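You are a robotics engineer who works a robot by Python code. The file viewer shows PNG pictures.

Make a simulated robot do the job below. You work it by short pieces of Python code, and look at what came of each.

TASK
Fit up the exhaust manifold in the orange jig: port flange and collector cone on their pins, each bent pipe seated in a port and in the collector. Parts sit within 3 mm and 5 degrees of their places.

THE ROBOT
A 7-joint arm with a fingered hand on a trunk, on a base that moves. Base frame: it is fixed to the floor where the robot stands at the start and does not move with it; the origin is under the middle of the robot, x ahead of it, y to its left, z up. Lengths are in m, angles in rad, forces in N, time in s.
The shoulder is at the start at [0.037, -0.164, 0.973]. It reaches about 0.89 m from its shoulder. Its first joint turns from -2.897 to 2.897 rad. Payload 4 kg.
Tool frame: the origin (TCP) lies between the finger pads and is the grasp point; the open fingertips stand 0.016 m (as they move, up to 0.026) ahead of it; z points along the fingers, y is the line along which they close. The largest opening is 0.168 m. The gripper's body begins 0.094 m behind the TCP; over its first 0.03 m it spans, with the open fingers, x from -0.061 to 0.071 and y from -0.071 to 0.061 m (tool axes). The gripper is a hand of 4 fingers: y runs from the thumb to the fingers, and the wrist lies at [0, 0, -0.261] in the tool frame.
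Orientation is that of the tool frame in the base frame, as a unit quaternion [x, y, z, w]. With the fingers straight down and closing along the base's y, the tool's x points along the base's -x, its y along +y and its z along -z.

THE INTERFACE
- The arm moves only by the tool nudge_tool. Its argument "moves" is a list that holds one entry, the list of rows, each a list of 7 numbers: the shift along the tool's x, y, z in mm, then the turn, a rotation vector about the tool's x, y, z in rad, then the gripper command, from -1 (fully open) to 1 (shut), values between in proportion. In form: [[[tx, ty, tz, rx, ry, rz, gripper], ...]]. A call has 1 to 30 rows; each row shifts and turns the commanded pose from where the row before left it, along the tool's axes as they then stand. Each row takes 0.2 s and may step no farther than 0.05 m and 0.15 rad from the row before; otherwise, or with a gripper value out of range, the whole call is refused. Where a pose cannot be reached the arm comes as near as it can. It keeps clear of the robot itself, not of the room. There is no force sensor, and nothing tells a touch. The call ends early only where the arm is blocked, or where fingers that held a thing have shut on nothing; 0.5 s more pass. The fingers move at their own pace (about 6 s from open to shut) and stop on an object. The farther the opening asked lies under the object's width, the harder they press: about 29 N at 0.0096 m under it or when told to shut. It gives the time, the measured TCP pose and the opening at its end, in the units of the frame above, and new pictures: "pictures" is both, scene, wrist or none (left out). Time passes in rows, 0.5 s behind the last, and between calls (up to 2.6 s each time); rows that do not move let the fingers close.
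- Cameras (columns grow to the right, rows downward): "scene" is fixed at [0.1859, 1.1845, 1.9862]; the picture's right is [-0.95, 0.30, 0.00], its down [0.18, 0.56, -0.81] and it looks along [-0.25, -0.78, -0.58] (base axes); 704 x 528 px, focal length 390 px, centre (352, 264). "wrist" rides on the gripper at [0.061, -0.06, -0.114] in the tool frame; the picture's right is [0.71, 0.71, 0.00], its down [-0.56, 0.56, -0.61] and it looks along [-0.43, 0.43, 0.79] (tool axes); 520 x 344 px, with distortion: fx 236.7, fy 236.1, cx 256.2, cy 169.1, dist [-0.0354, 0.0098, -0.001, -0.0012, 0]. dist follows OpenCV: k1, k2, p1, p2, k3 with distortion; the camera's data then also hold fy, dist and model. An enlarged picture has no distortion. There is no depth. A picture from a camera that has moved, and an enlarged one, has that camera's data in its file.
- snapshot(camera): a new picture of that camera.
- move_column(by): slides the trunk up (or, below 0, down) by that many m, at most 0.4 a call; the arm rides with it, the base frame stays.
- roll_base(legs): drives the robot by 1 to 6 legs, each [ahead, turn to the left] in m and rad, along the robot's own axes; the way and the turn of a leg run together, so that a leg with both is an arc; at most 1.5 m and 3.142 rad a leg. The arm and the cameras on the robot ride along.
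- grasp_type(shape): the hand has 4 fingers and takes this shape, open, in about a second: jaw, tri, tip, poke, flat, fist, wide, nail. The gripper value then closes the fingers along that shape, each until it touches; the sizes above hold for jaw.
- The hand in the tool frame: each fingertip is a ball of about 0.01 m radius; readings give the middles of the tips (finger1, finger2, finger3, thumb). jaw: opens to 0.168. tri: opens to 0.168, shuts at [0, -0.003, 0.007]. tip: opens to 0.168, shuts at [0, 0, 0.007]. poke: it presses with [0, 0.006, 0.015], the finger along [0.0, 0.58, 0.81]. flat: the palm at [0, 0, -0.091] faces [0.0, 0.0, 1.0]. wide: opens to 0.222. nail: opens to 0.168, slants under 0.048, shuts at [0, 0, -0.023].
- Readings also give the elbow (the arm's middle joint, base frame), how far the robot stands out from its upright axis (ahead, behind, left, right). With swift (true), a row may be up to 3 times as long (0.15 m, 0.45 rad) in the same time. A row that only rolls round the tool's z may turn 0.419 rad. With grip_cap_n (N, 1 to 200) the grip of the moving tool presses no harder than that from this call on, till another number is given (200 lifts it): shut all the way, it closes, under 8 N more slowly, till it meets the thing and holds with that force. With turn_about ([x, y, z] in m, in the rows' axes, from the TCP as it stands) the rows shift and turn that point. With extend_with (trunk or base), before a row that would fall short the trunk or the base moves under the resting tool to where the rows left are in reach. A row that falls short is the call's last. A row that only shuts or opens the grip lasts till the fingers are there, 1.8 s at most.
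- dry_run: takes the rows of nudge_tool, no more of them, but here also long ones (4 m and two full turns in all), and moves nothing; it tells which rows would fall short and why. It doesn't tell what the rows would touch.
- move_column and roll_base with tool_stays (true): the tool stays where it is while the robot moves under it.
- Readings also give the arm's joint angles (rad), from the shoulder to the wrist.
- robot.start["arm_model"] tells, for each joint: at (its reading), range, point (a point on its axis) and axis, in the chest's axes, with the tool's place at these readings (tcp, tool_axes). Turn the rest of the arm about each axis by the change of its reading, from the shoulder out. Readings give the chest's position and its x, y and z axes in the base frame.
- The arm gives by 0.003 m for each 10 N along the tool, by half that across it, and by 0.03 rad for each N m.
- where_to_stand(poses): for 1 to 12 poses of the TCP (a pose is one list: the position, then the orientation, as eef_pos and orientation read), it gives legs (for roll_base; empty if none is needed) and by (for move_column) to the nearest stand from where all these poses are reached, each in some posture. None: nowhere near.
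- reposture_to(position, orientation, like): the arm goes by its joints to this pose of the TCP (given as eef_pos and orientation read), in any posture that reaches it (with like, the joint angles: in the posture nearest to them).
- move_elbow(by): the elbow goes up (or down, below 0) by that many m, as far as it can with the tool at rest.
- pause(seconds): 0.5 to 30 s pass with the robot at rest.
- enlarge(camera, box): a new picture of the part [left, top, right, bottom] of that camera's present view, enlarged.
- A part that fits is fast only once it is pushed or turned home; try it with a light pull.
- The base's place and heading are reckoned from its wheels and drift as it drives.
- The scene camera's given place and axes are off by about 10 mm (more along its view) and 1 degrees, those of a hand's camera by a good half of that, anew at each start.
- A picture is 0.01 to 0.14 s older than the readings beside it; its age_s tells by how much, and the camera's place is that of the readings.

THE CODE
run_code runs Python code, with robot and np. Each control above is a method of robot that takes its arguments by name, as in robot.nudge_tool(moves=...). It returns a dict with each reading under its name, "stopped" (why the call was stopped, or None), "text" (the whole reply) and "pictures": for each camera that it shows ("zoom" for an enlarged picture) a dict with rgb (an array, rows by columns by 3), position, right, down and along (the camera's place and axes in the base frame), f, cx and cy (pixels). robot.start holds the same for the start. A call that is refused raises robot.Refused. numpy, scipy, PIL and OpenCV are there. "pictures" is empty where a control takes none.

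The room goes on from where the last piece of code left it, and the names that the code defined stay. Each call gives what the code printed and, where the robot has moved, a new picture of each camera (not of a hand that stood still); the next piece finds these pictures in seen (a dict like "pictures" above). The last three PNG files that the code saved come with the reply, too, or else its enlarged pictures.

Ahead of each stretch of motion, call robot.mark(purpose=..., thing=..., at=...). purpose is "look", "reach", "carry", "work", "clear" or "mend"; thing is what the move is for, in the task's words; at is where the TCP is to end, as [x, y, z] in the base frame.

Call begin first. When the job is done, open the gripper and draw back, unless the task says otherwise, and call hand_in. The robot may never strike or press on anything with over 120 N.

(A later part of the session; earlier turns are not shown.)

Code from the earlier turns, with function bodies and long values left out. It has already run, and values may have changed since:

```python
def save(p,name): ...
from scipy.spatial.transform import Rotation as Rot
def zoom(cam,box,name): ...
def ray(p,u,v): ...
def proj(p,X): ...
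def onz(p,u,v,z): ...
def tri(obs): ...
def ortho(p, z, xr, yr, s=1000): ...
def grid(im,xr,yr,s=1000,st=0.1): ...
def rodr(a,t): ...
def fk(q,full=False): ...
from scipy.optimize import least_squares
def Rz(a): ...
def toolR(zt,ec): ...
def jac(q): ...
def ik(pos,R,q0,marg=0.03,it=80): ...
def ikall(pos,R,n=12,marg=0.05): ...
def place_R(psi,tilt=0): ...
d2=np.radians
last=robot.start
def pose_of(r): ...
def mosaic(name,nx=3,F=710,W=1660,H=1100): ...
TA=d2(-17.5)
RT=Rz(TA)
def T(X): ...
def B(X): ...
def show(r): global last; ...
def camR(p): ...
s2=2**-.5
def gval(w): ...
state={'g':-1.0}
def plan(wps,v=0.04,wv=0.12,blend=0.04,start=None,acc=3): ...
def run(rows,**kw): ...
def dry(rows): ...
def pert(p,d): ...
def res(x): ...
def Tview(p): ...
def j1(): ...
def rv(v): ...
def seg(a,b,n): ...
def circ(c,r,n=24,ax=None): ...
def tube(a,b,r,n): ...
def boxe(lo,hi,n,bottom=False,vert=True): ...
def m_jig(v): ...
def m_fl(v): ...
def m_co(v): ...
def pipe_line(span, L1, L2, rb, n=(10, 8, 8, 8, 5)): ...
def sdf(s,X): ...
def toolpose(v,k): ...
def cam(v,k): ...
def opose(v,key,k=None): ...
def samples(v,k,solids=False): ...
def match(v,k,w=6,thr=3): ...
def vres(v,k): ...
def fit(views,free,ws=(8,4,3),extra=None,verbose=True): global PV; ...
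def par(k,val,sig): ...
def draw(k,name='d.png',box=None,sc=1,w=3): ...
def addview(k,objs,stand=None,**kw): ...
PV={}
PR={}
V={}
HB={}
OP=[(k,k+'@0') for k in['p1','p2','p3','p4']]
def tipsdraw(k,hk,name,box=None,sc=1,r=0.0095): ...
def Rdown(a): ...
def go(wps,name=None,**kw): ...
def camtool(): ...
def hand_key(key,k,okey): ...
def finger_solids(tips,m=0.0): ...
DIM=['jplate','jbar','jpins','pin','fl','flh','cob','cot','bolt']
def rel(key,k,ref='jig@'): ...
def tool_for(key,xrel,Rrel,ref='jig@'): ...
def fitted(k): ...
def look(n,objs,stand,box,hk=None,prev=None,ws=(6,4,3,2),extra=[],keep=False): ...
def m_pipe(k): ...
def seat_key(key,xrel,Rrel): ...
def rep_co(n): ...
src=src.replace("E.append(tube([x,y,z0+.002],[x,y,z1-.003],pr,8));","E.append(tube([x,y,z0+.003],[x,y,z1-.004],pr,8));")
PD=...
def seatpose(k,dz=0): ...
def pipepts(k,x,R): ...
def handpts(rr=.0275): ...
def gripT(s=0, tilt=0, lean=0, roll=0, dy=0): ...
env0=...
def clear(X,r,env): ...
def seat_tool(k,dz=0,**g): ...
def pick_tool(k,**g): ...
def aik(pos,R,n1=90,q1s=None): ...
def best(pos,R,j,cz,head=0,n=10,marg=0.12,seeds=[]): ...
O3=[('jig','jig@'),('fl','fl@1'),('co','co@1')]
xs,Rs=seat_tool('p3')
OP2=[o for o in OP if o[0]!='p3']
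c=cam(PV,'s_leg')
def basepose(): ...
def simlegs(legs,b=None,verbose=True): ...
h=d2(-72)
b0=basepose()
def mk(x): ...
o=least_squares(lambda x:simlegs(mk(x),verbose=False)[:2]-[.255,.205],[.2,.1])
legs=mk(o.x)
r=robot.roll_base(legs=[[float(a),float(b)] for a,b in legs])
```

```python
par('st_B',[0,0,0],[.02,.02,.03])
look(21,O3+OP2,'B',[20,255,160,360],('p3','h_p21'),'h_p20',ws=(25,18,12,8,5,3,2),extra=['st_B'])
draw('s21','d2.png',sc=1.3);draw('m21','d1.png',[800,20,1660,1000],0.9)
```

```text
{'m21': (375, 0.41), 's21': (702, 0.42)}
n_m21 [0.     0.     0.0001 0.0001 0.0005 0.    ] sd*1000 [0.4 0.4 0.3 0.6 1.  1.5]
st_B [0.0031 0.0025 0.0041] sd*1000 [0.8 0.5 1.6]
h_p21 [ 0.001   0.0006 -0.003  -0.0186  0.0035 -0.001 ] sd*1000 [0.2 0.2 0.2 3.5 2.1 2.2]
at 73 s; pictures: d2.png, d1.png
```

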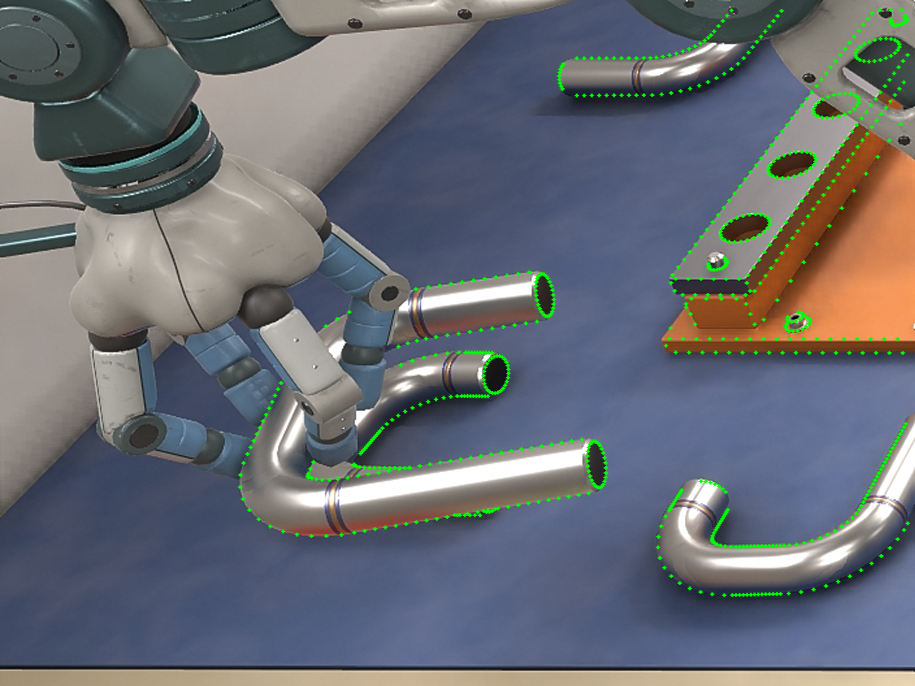

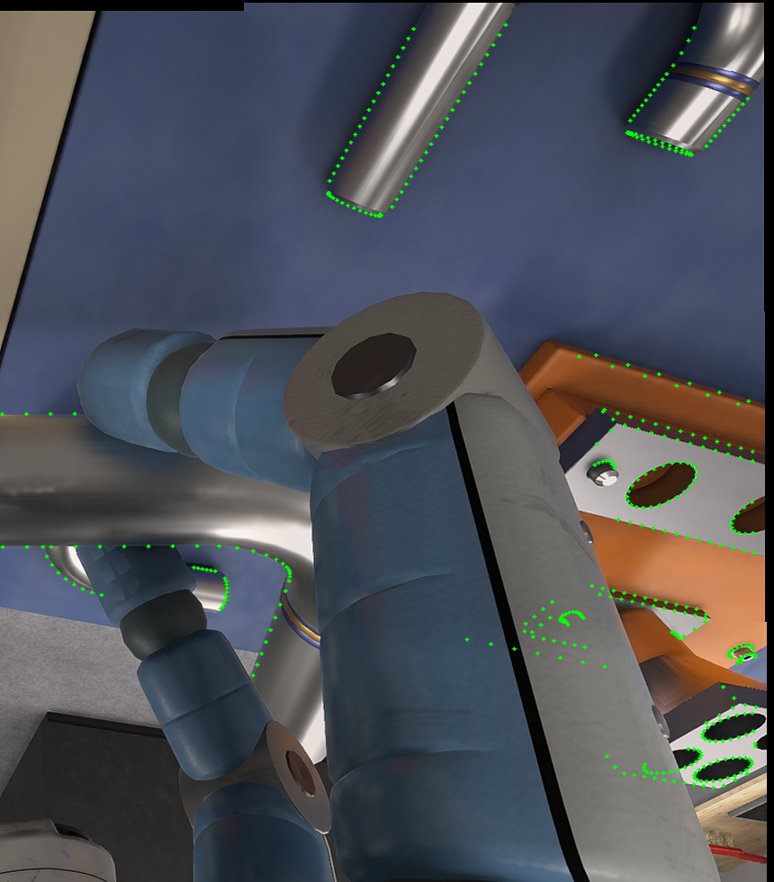

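```python
src=src.replace("b=u*.043+[0,0,-.105]\n        S+=[('c',b,k,.0125+m)","b=u*.046+[0,0,-.105]\n        S+=[('c',b,k,.015+m)")
src=src.replace("    for b in V[k].get('mask',[])","    if k[0]=='s' and hk[0]!='s':S.append((np.zeros(3),np.eye(3),arm_solids(P[hk]['read'])))\n    for b in V[k].get('mask',[])").replace("np.arange(.02,.5,.003)]","np.arange(.02,.3,.003),np.arange(.3,1.0,.02)]")
src+='''
def arm_solids(rd,q=None):
    _,_,Ps,_=fk(np.array(rd['joint angles']) if q is None else q,True);Ps=(Ps@np.array(rd['chest axes'])+rd['chest position'])@RT
    return [('c',Ps[i],Ps[i+1],r) for i,r in[(0,.06),(1,.07),(2,.07),(3,.06),(4,.055),(5,.055)]]
'''
exec(src)
def pipe_target(k,dz):
    # seat pose (jig frame) from the measured flange and collector
    c,p,L1,L2=PD[k];xc,Rc=rel('co@1',None);xf,Rf_=rel('fl@1',None)
    C=xc+Rc@[c[0]+.125,c[1]+.03,.098];Q=xf+Rf_@[0,-p[1],.014];a=(Q-C)*[1,1,0];a/=np.linalg.norm(a);d=np.array([0,0,-1.])
    return np.r_[(C+Q)[:2]/2,.04+L1+dz],np.stack([a,d,np.cross(a,d)],1),C,Q
def pathclear(rows,start,env,k=None,key=None,H=None):
    p,R=RT.T@start[0],RT.T@start[1];xj,Rj=opose(PV,'jig@');H,hr=H or handpts();m={}
    env=dict(env,table=(np.zeros(3),np.eye(3),('b',[-.25,-1,-.1],[.38,1,0])),wall=(np.zeros(3),np.eye(3),('b',[.376,-1,-.1],[.5,1,2])))
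    for r in rows:
        p=p+R@np.array(r[:3])/1000;R=R@rv(r[3:6])
        for n,d in clear((H@R.T+p-xj)@Rj,hr,env).items():m['hand-'+n]=min(m.get('hand-'+n,999),d)
        if k:
            a=PV[key];X=pipepts(k,p+R@a[:3],R@HB[key]@rv(a[3:]))
            for n,d in clear((X-xj)@Rj,.014,env).items():m['pipe-'+n]=min(m.get('pipe-'+n,999),d)
    print(m)
xh,Rh=tool_for('h_p20',*pipe_target('p3',0.028)[:2]);st=fitted('m21')
def slerp(R0,R1,u):return R0@rv(Rot.from_matrix(R0.T@R1).as_rotvec()*u)
wps=[(xh+[.015,.05,.03],Rh,None),(xh+[0,0,.025],Rh,None),(xh,Rh,None)]
rows=plan([(B(p),R,w) for p,R,w in wps],start=st,v=.03,wv=.1,blend=.02);pathclear(rows,st,env0,'p3','h_p20');r=dry(rows)
```

```text
{'hand-co': 56.8, 'hand-fl': 105.3, 'hand-table': 166.8, 'hand-wall': 241.7, 'pipe-co': 1.5, 'pipe-fl': -6.1, 'pipe-table': 55.9, 'pipe-wall': 323.7}
30 rows: every row is in reach
fingertips at the last pose, as now bent (base frame): [[0.558, -0.53, 1.109], [0.557, -0.529, 1.07], [0.589, -0.554, 1.07], [0.588, -0.554, 1.109]]
at 73 s; pictures: scene, wrist
```

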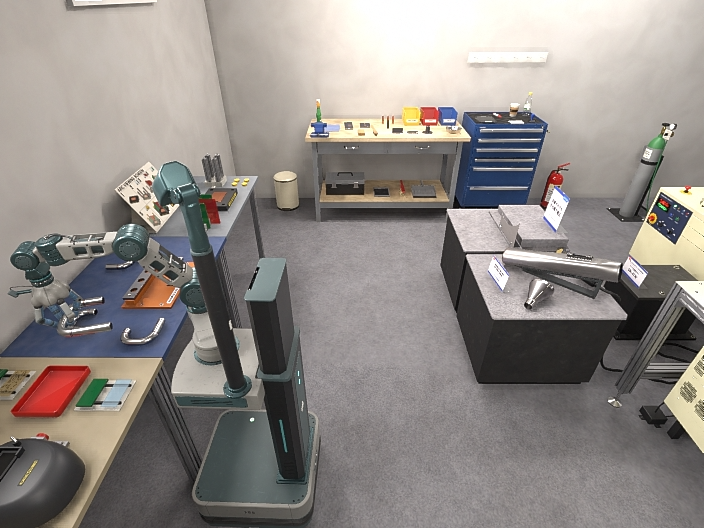

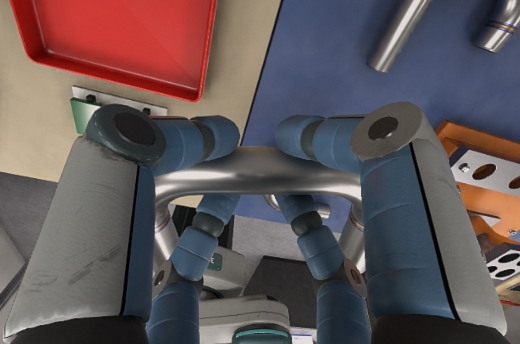

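```python
rows2=plan([(B(p),R,w) for p,R,w in wps+[(xh-[0,0,.032],Rh,None)]],start=st,v=.034,wv=.1,blend=.02);r=dry(rows2)
if 'every row' in r['text']:
    r=run(rows);print(r['fingertips'])
    look(22,O3+OP2,'B',[110,220,216,300],('p3','h_p22'),'h_p20',ws=(12,8,5,3,2),extra=['st_B'])
    def rep_p(n,k):
        x,R=rel('h_p%d'%n,'m%d'%n);_,Rt,C,Q=pipe_target(k,0);s,L1,L2=PV[k]
        print('short',(x+R@[-s/2,L2,0]-C)*1000,'long',(x+R@[s/2,L1,0]-Q)*1000,'rot',Rot.from_matrix(Rt.T@R).as_rotvec())
    rep_p(22,'p3');draw('s22','d2.png',sc=1.6);draw('m22','d1.png')
```

```text
16 rows: every row is in reach
fingertips at the last pose, as now bent (base frame): [[0.558, -0.53, 1.077], [0.557, -0.529, 1.037], [0.589, -0.554, 1.038], [0.588, -0.554, 1.077]]
stopped None t 82.3 T [ 0.7117 -0.3407  1.0893] w 0.0424 q [-0.387, 1.031, 1.21, 0.778, 1.281, -0.101, 2.754] base [0.3031, 0.1165, -0.335] chest [0.3041, 0.119, 1.0992]
[[0.0268, -0.0001, 0.0051], [-0.0001, 0.0286, 0.0062], [-0.0291, -0.0002, 0.005], [0.0005, -0.0266, 0.0055]]
{'m22': (116, 0.41), 's22': (492, 0.32)}
n_m22 [-0.      0.      0.      0.0001  0.0001  0.    ] sd*1000 [0.4 0.4 0.3 1.4 1.3 1.5]
st_B [-0.0004  0.0017  0.0019] sd*1000 [0.5 0.6 3.2]
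h_p22 [ 0.0002  0.0008 -0.0023 -0.0076 -0.0026 -0.001 ] sd*1000 [0.3 0.3 0.3 5.7 3.5 5.2]
short [-3.2706  0.1261 14.2626] long [-4.4383  1.7937 13.6811] rot [ 0.0112 -0.0033  0.0058]
at 82 s; pictures: scene, wrist, d2.png, d1.png
```

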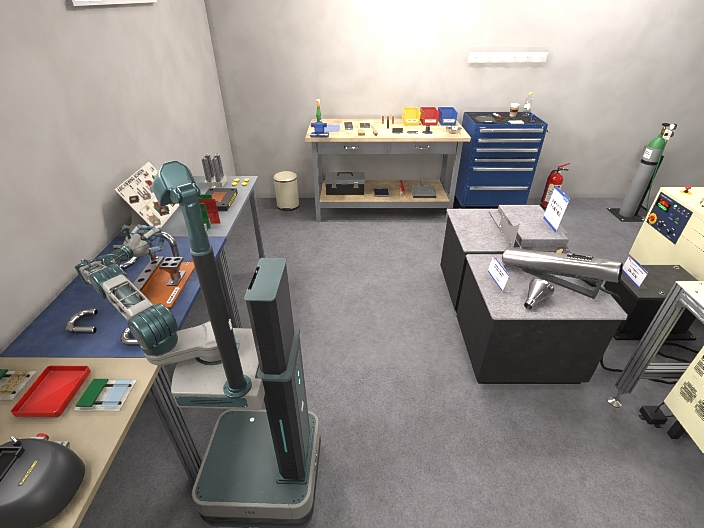

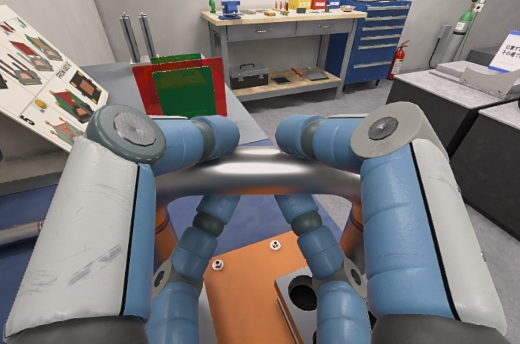

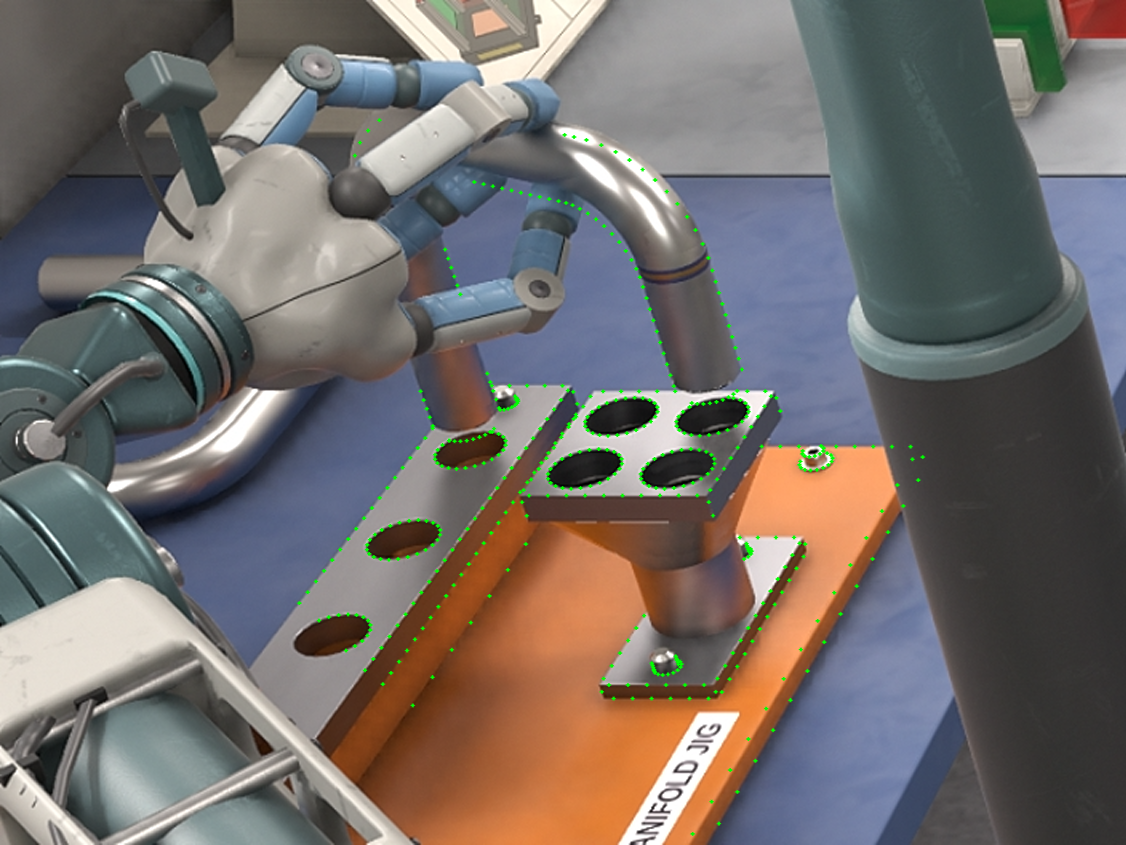

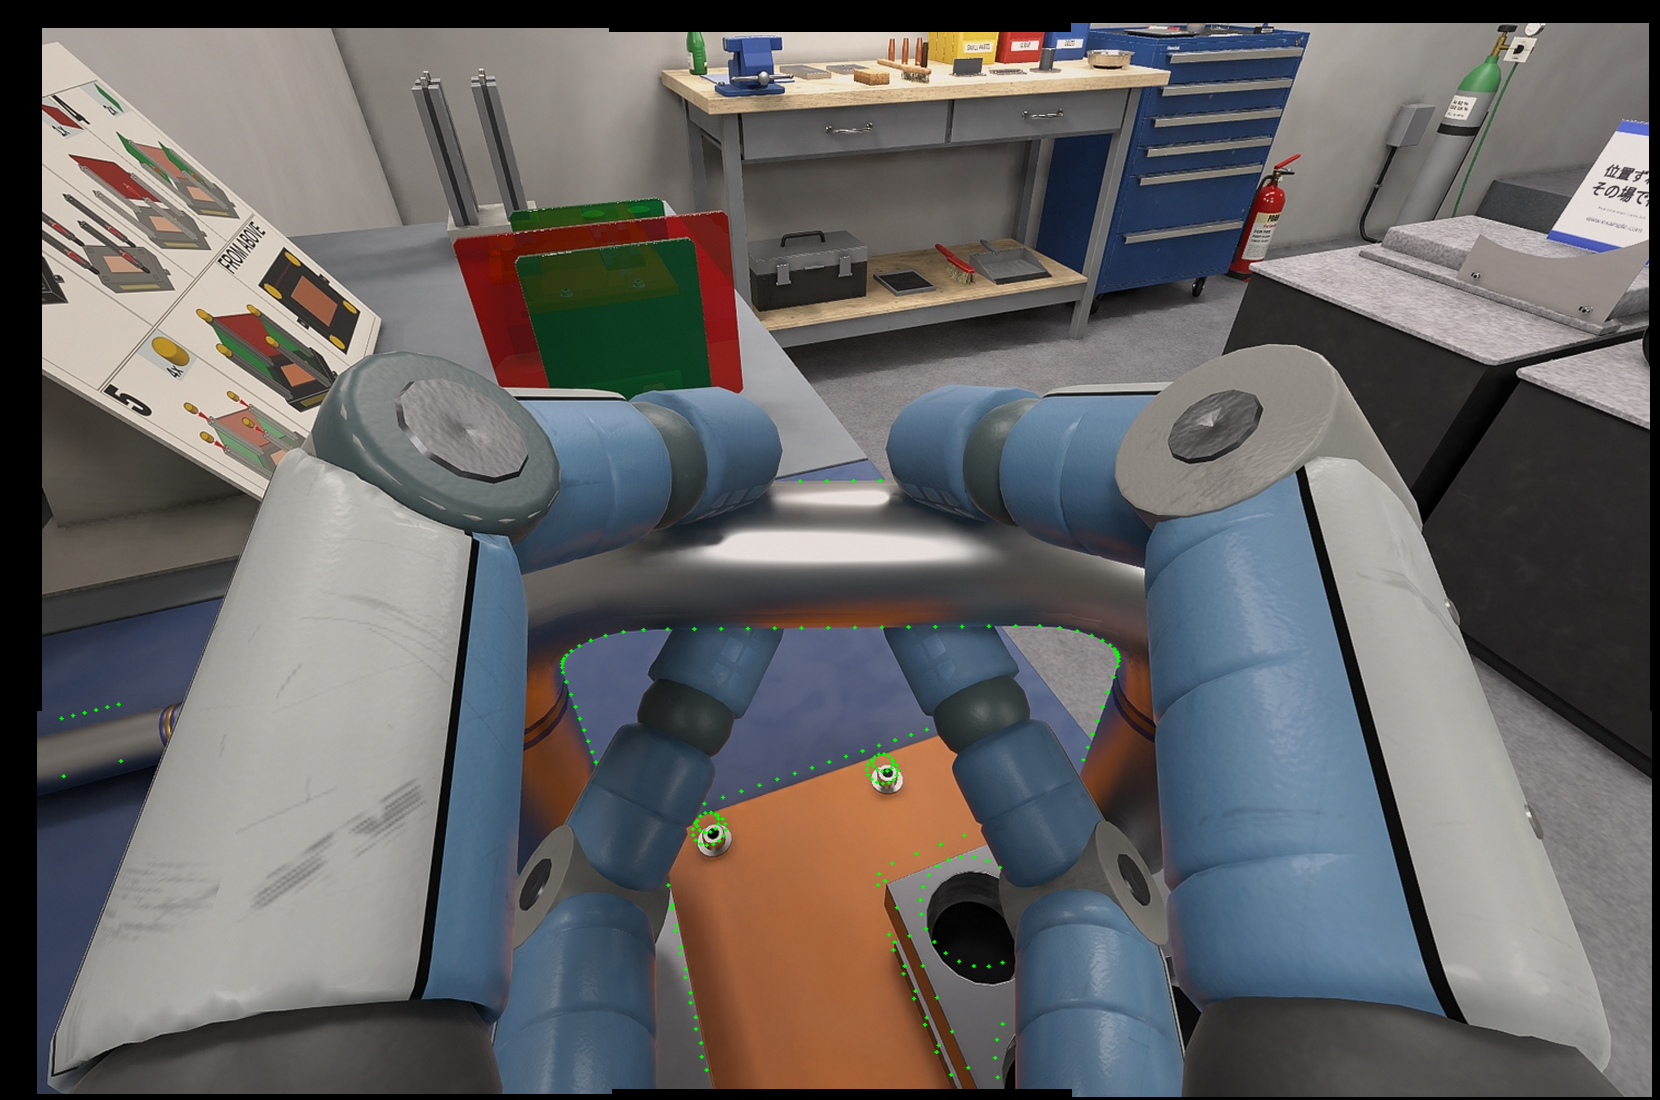

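```python
def shiftz(d):
    PV['mount'][2]+=d;PV['z0'][0]-=d;PV['scene'][2]-=d
    for k in PV:
        if k.startswith('h_'):PV[k][2]+=d;PR[k][0][2]+=d
        if k.endswith('@1'):PV[k][2]-=d;PR[k][0][2]-=d
PV={k:v.copy() for k,v in PV.items()}
shiftz(.0037);PR['mount']=(np.array([0,0,.005,0,0,0]),np.array([.005,.005,.01,.01,.01,.01]))
PV['st_B']=np.array([.0031,.0025,.0041]);PV['h_p22']=PV['h_p19'].copy()
V['s22']['mask']=[[555,0,704,528]]
fit(['m21','m22','s22'],['st_B','n_m22','n_m21','h_p22'],ws=(10,8,5,3),verbose=False)
WV=['m2','m3','m4','m8','m12','m13','m15','m17','m18','m20','m21','m22'];SV=['s_jig','s_fl','s12','s17','s18','s20','s21','s22']
fit(WV+SV,['scene','mount','fs','z0','jig@','fl@0','co@0','fl@1','co@1','st_B','h_fl8','h_co15','h_co17','h_p20','h_p21','h_p22','p1@0','p2@0','p3@0','p4@0']+['n_'+k for k in WV]+DIM,ws=(4,3,2,2),verbose=['scene','mount','fs','z0','jig@','fl@1','co@1','st_B','h_p20','h_p21','h_p22','n_m22','n_m21','p1@0','p2@0','p4@0'])
rep_p(22,'p3');draw('s22','d2.png',[200,50,520,350],sc=3);draw('m22','d1.png',[500,450,1200,1100],1.4)
```

```text
{'m2': (368, 0.34), 'm3': (291, 0.29), 'm4': (105, 0.42), 'm8': (112, 0.36), 'm12': (166, 0.44), 'm13': (300, 0.32), 'm15': (278, 0.31), 'm17': (330, 0.27), 'm18': (275, 0.38), 'm20': (345, 0.29), 'm21': (253, 0.16), 'm22': (155, 0.21), 's_jig': (709, 0.29), 's_fl': (580, 0.29), 's12': (519, 0.21), 's17': (506, 0.19), 's18': (674, 0.22), 's20': (699, 0.23), 's21': (643, 0.22), 's22': (507, 0.26)}
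scene [ 0.0005 -0.0074 -0.01   -0.015   0.0017  0.0065] sd*1000 [1.7 2.7 1.7 0.5 0.7 1.1]
mount [-0.0005  0.0001  0.0093 -0.0078 -0.0053  0.0042] sd*1000 [0.3 0.2 0.4 0.7 0.7 0.8]
fs [0.0005 0.0008] sd*1000 [2.3 1.4]
z0 [0.8595] sd*1000 [0.4]
jig@ [ 0.7885 -0.2578 -0.0003] sd*1000 [0.2 0.2 0.9]
fl@1 [ 0.7881 -0.2581  0.8997 -0.0003 -0.0001 -0.002 ] sd*1000 [0.2 0.2 0.4 0.7 2.9 1. ]
co@1 [ 0.6618 -0.2872  0.8718 -0.0003  0.001   0.0015] sd*1000 [0.2 0.3 0.4 2.1 1.7 2.8]
st_B [0.0027 0.0028 0.0007] sd*1000 [0.5 0.5 1.3]
h_p20 [ 0.      0.001   0.0022 -0.0223  0.0001  0.0025] sd*1000 [0.2 0.2 0.4 3.3 2.1 2.5]
h_p21 [ 0.0004  0.0008  0.0018 -0.0194  0.0036  0.001 ] sd*1000 [0.3 0.2 0.5 3.4 2.1 2.4]
h_p22 [ 0.0002  0.0009  0.0019  0.0031 -0.0017  0.0006] sd*1000 [0.3 0.3 0.5 4.1 2.5 3.8]
p1@0 [0.6677 0.1188 3.1782] sd*1000 [0.7 0.4 6.2]
p2@0 [ 0.9804 -0.      1.5563] sd*1000 [0.4 0.4 1.8]
p4@0 [ 0.9401 -0.4758 -1.5714] sd*1000 [0.3 0.5 4.1]
n_m21 [ 0.0001  0.      0.0001  0.0002 -0.0001  0.0009] sd*1000 [0.4 0.4 0.3 0.9 1.1 1.1]
n_m22 [-0.0001 -0.      0.      0.0001 -0.0001  0.0002] sd*1000 [0.4 0.4 0.4 1.2 1.3 1.3]
short [-1.9173 -1.9769 18.572 ] long [-2.9492  0.32   17.6335] rot [ 0.022  -0.0035  0.0073]
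at 82 s; pictures: d2.png, d1.png
```

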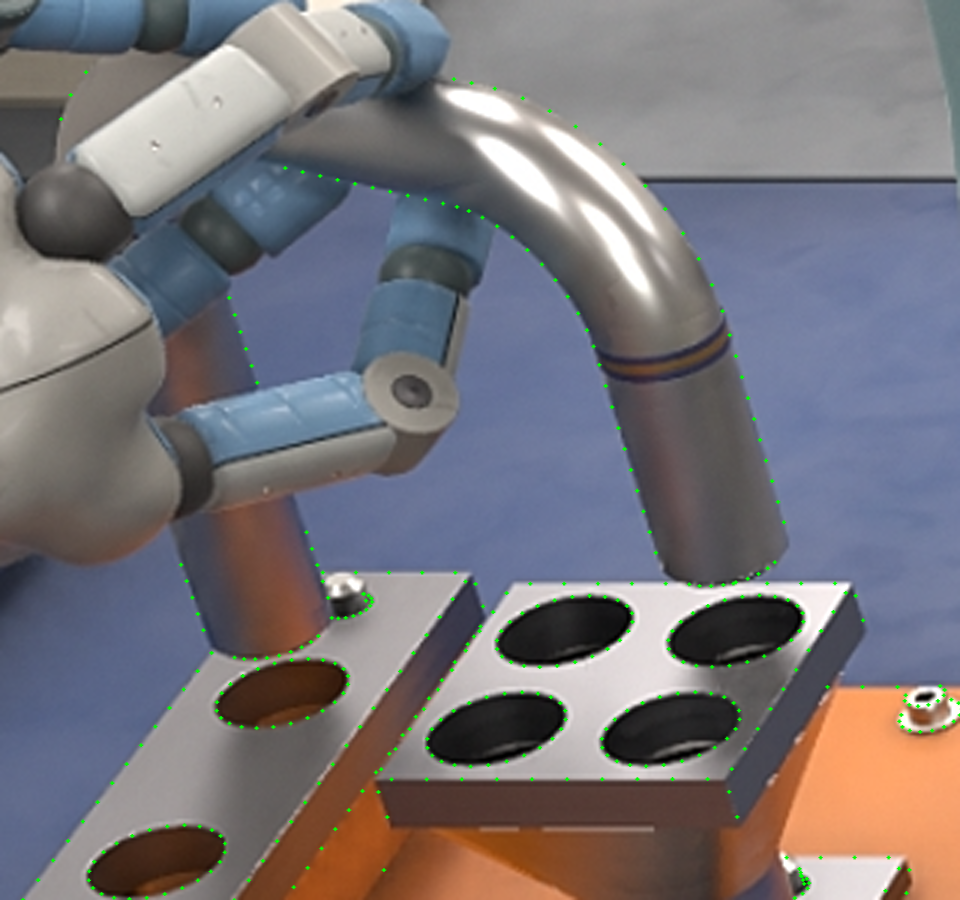

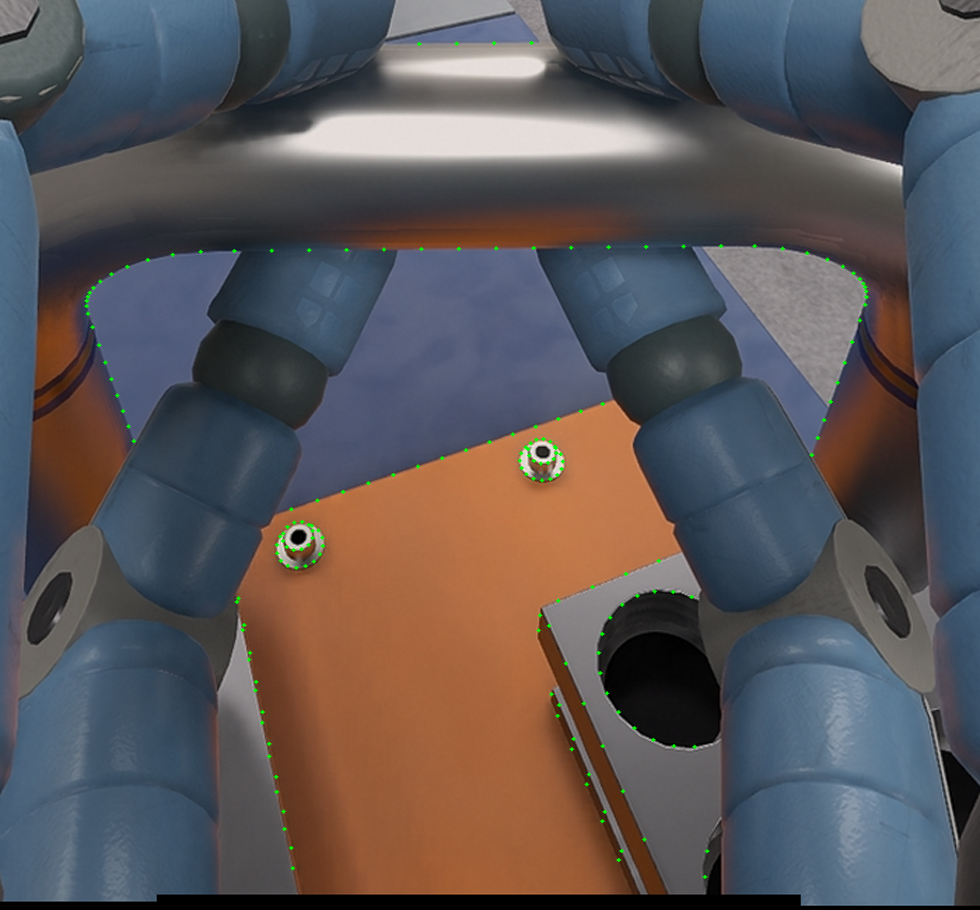

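```python
def gripT(s=0,tilt=0,lean=0,roll=0,dy=0):
    R=rv([tilt,0,0])@rv([0,lean,0])@Rz(roll)@toolR([0,0,-1],[0,-1,0]);return np.array([s,dy,0])-R@[0,0,.003],R
xj,Rj=opose(PV,'jig@')
x,R=tool_for('h_p22',*pipe_target('p3',0.0165)[:2])
r=go([(x,R,None)],start=fitted('m22'),v=0.007)
look(23,O3+OP2,'B',[115,220,203,286],('p3','h_p23'),'h_p22')
rep_p(23,'p3');draw('s23','d2.png',[230,150,550,400],sc=3)
```

```text
5 rows
stopped None t 84.0 T [ 0.7141 -0.3357  1.0737] w 0.0424 q [-0.431, 1.072, 1.325, 0.607, 1.293, -0.103, 2.714] base [0.3031, 0.1165, -0.335] chest [0.3034, 0.1192, 1.0924]
[[0.0268, -0.0001, 0.0051], [-0.0001, 0.0286, 0.0062], [-0.0291, -0.0002, 0.005], [0.0005, -0.0266, 0.0055]]
{'m23': (179, 0.31), 's23': (503, 0.28)}
n_m23 [ 0.0001 -0.     -0.     -0.     -0.      0.0007] sd*1000 [0.2 0.2 0.2 1.  1.1 1.2]
h_p23 [ 0.0002  0.0009  0.002   0.0054 -0.002   0.0014] sd*1000 [0.2 0.2 0.2 3.6 2.3 3.3]
short [1.6528 0.6745 1.6143] long [0.4421 0.6452 2.4788] rot [ 0.0032  0.0041 -0.0045]
at 84 s; pictures: scene, wrist, d2.png
```

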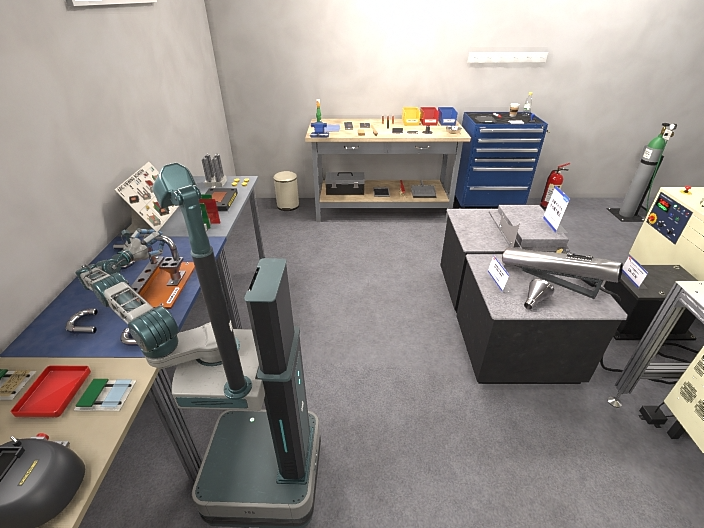

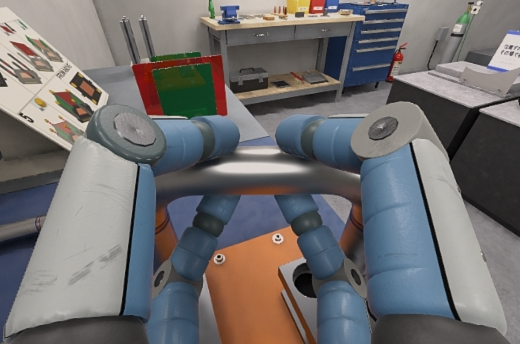

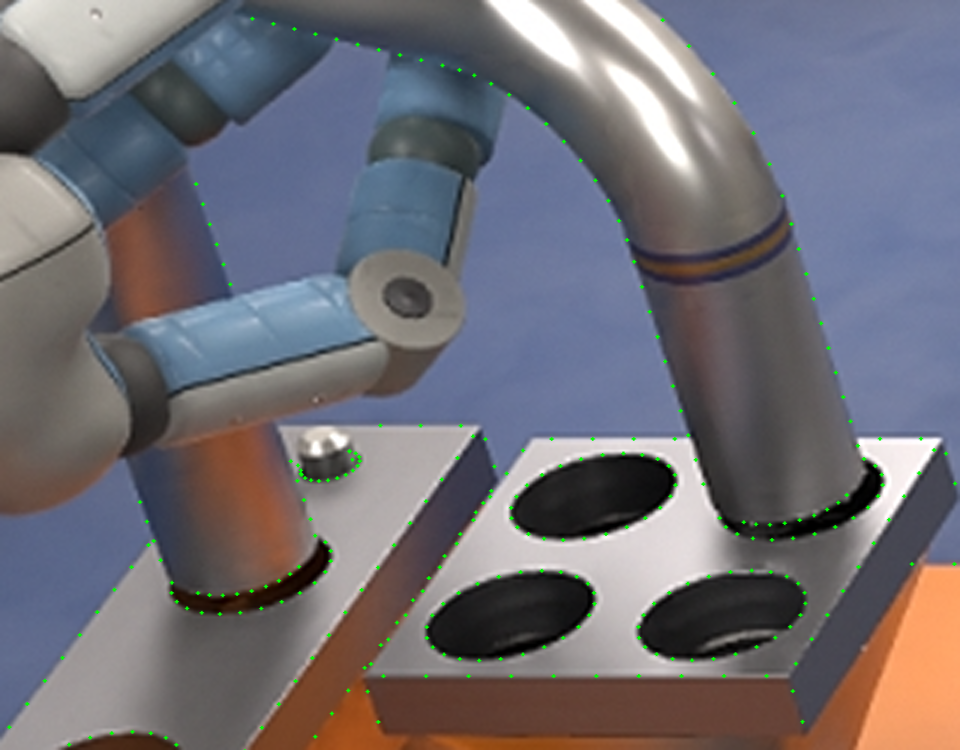

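```python
def insert(n,k,dz,gain=.6,v=.004):
    st=fitted('m%d'%n);x0=T(st[0]);x,R=tool_for('h_p%d'%n,*pipe_target(k,dz)[:2]);R=slerp(st[1],R,gain)
    x[:2]=x0[:2]+gain*(x[:2]-x0[:2]);x1=x.copy();x1[2]=x0[2]-min(.002,(x0[2]-x[2])/2)
    return go([(x1,R,None),(x,R,None)],start=st,v=v,blend=.001)
r=insert(23,'p3',-0.0003)
look(24,O3+OP2,'B',[115,220,203,286],('p3','h_p24'),'h_p23')
rep_p(24,'p3');draw('s24','d2.png',[230,150,550,400],sc=3)
```

```text
7 rows
stopped None t 86.0 T [ 0.714  -0.3356  1.0577] w 0.0424 q [-0.428, 1.068, 1.36, 0.606, 1.297, -0.112, 2.742] base [0.3031, 0.1165, -0.335] chest [0.3035, 0.1191, 1.0924]
[[0.0268, -0.0001, 0.0051], [0.0002, 0.0284, 0.0054], [-0.0291, -0.0002, 0.005], [0.0005, -0.0266, 0.0055]]
{'m24': (169, 0.33), 's24': (458, 0.28)}
n_m24 [ 0.0002 -0.     -0.0002  0.0001 -0.0004  0.0003] sd*1000 [0.2 0.2 0.3 1.  1.1 1.2]
h_p24 [ 0.0004  0.0011  0.002   0.0053 -0.0031 -0.0003] sd*1000 [0.3 0.3 0.3 5.3 2.6 5. ]
short [  1.0515   0.7389 -14.1065] long [ -0.1408   1.0473 -13.5331] rot [ 0.0021  0.0016 -0.0026]
at 86 s; pictures: scene, wrist, d2.png
```

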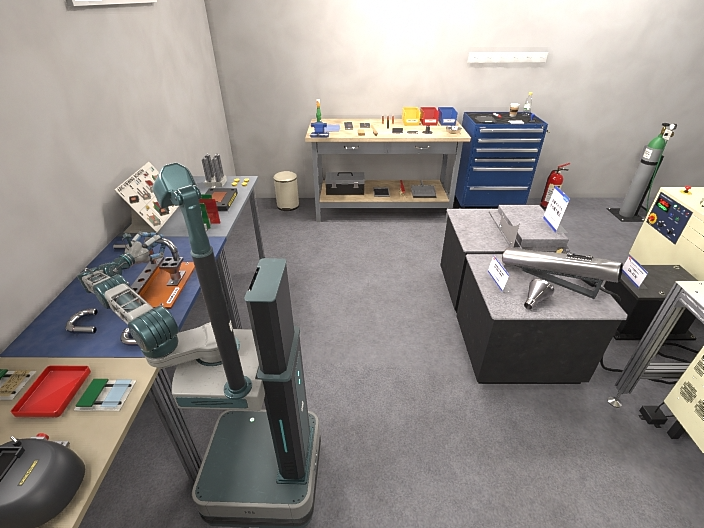

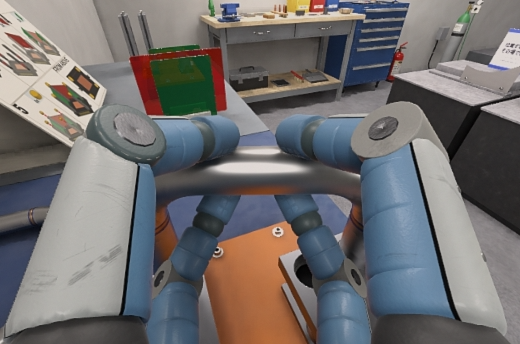

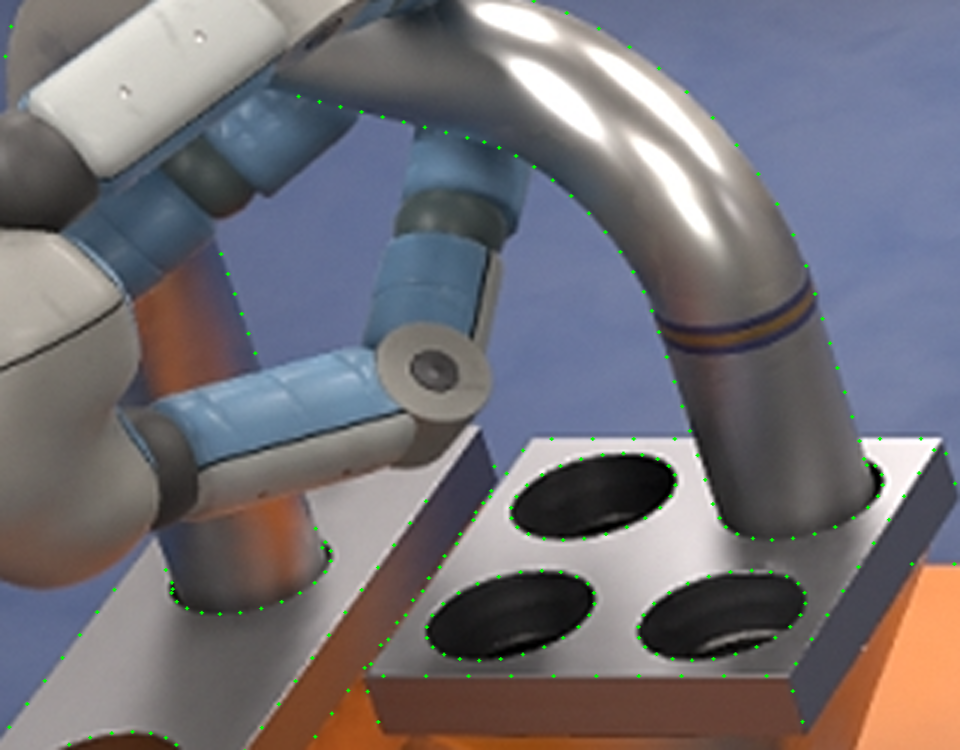

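```python
st=fitted('m24');x0=T(st[0]);zt=(RT.T@st[1])[:,2]
robot.mark(purpose='clear',thing='bent pipe',at=B(x0-.13*zt+[0,0,.02]).tolist())
r=run([[0,0,0,0,0,0,gval(0.066)]]);print(r['fingertips'])
r=go([(x0-.04*zt,None,None),(x0-.13*zt+[-.02,0,.02],None,None)],start=st,v=.025,blend=.015)
def pipe_seat_key(k):
    seat_key(k+'@1',*pipe_target(k,0)[:2])
def rep_s(k):
    x,R=rel(k+'@1',None);_,Rt,C,Q=pipe_target(k,0);s,L1,L2=PV[k]
    print(k,'short',(x+R@[-s/2,L2,0]-C)*1000,'long',(x+R@[s/2,L1,0]-Q)*1000,'rot deg',np.degrees(Rot.from_matrix(Rt.T@R).as_rotvec()))
pipe_seat_key('p3');O4=O3+[('p3','p3@1')]
look(25,O4+OP2,'B',[115,220,203,286],extra=['p3@1']);rep_s('p3');draw('m25','d1.png',[300,200,1360,1100])
```

```text
stopped None t 87.2 T [ 0.7141 -0.3356  1.0576] w 0.0658 q [-0.426, 1.065, 1.361, 0.602, 1.297, -0.112, 2.744] base [0.3031, 0.1165, -0.335] chest [0.3035, 0.1193, 1.0924]
[[0.0436, -0.0003, 0.0069], [-0.0006, 0.0435, 0.0068], [-0.0425, -0.0005, 0.0068], [-0.0004, -0.0422, 0.0078]]
8 rows
stopped None t 89.5 T [ 0.7401 -0.2189  1.0762] w 0.0658 q [-0.757, 1.206, 1.4, 0.443, 1.468, -0.028, 2.639] base [0.3031, 0.1165, -0.335] chest [0.3033, 0.121, 1.0928]
[[0.0422, 0.0003, 0.007], [-0.0006, 0.0435, 0.0068], [-0.0425, -0.0005, 0.0068], [-0.0004, -0.0422, 0.0078]]
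{'m25': (326, 0.27), 's25': (560, 0.27)}
n_m25 [ 0.0001  0.0002  0.0001 -0.     -0.0001  0.0001] sd*1000 [0.2 0.2 0.2 1.1 1.1 0.9]
p3@1 [ 0.7153 -0.3347  1.0565  0.001   0.0015 -0.0015] sd*1000 [0.3 0.4 0.3 5.7 3.6 2.6]
p3 short [  0.8475   0.4159 -14.2489] long [ -0.6001   0.739  -14.3513] rot deg [0.0206 0.0868 0.1001]
at 90 s; pictures: scene, wrist, d1.png
```

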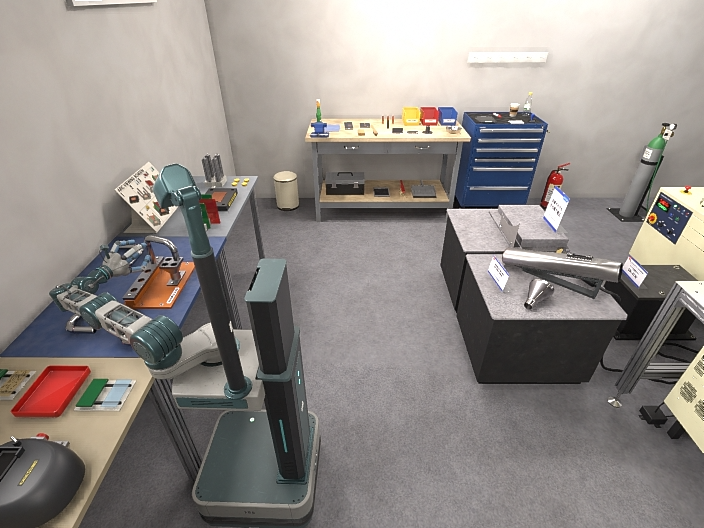

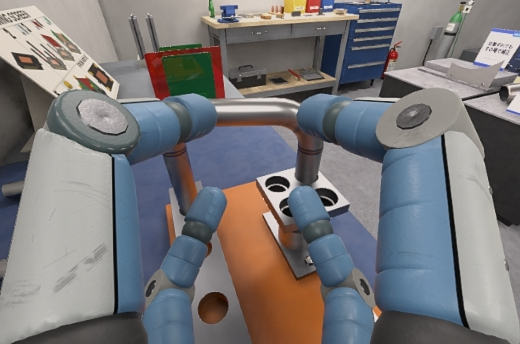

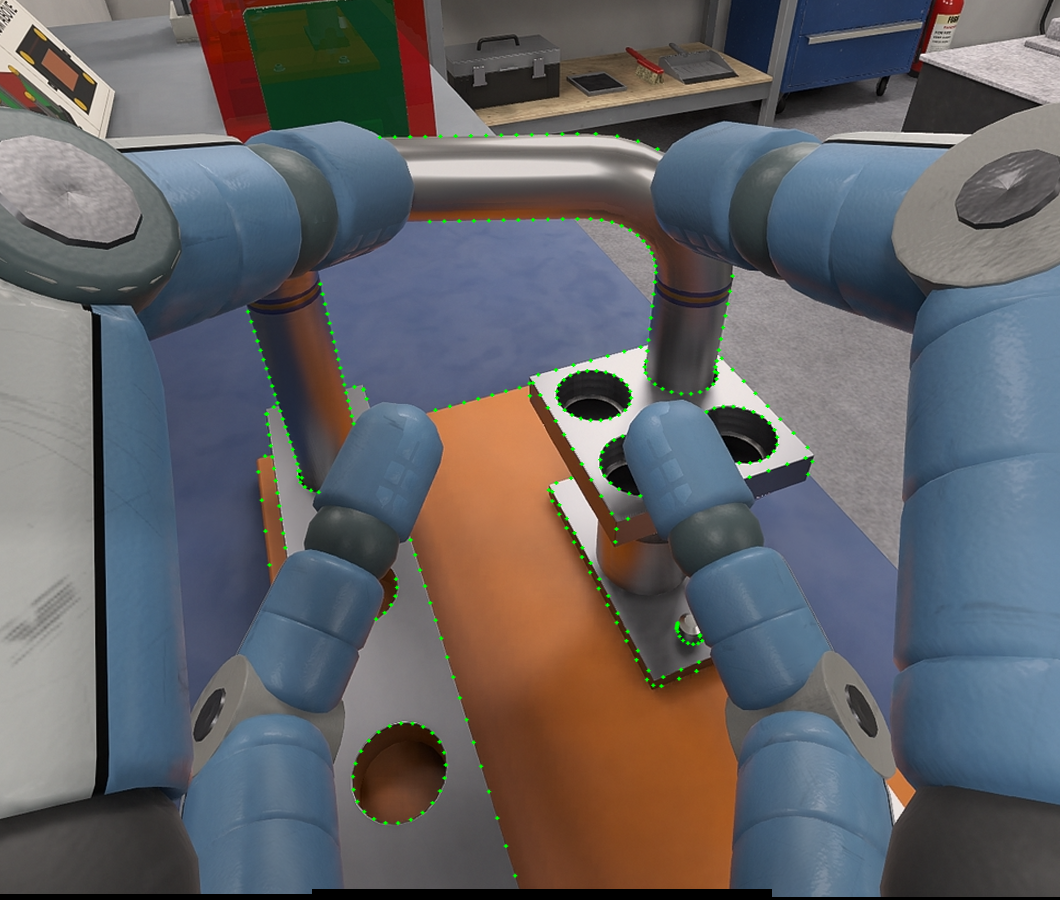

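```python
def bendgrip(k): return dict(s=PV[k][0]/2-.042+.042*s2,dy=.042*(1-s2))
xp,Rp=pick_tool('p2',**bendgrip('p2'));print(xp)
robot.mark(purpose='reach',thing='bent pipe',at=B(xp).tolist())
st=fitted('m25');env1=dict(env0,p3=seatpose('p3'))
wps=[([0.86,-0.07,1.02],slerp(st[1],RT@Rp,.6),0.10),(xp+[-.012,0,.085],RT@Rp,0.06),(xp+[0,0,.05],RT@Rp,0.055)]
rows=plan([(B(p),R,w) for p,R,w in wps+[(xp,RT@Rp,None)]],start=st,v=.03,wv=.12,blend=.02);pathclear(rows,st,env1,H=handpts(.094));r=dry(rows)
if 'every row' in r['text']:
    r=robot.grasp_type(shape='tip');show(r);print(r['fingertips']);state['g']=-1.0
    r=go(wps,'m26',start=st,v=.03,wv=.12,blend=.02)
```

```text
[0.9687 0.0409 0.8765]
{'hand-co': 57.7, 'hand-fl': 39.7, 'hand-p3': 97.3, 'hand-table': 2.0, 'hand-wall': 85.3}
25 rows: every row is in reach
fingertips at the last pose, as now bent (base frame): [[0.952, -0.291, 0.871], [0.895, -0.273, 0.871], [0.914, -0.215, 0.871], [0.972, -0.234, 0.871]]
stopped None t 90.4 T [ 0.7403 -0.2188  1.0761] w 0.1664 q [-0.756, 1.206, 1.401, 0.443, 1.468, -0.028, 2.639] base [0.3031, 0.1165, -0.335] chest [0.3033, 0.121, 1.0928]
[[0.1161, 0.0008, -0.0055], [-0.0001, 0.0923, 0.006], [-0.1181, 0.0003, -0.0065], [-0.0002, -0.0921, 0.0078]]
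23 rows
stopped None t 95.6 T [0.9663 0.0374 0.9269] w 0.0547 q [-0.361, 0.71, 1.196, 0.387, 0.279, 1.555, 1.714] base [0.3031, 0.1165, -0.335] chest [0.3032, 0.1211, 1.0928]
[[0.124, 0.0, -0.0123], [0.0003, 0.037, 0.0068], [-0.1238, 0.0003, -0.0118], [-0.0003, -0.0359, 0.0061]]
at 96 s; pictures: scene, wrist, m26.png
```

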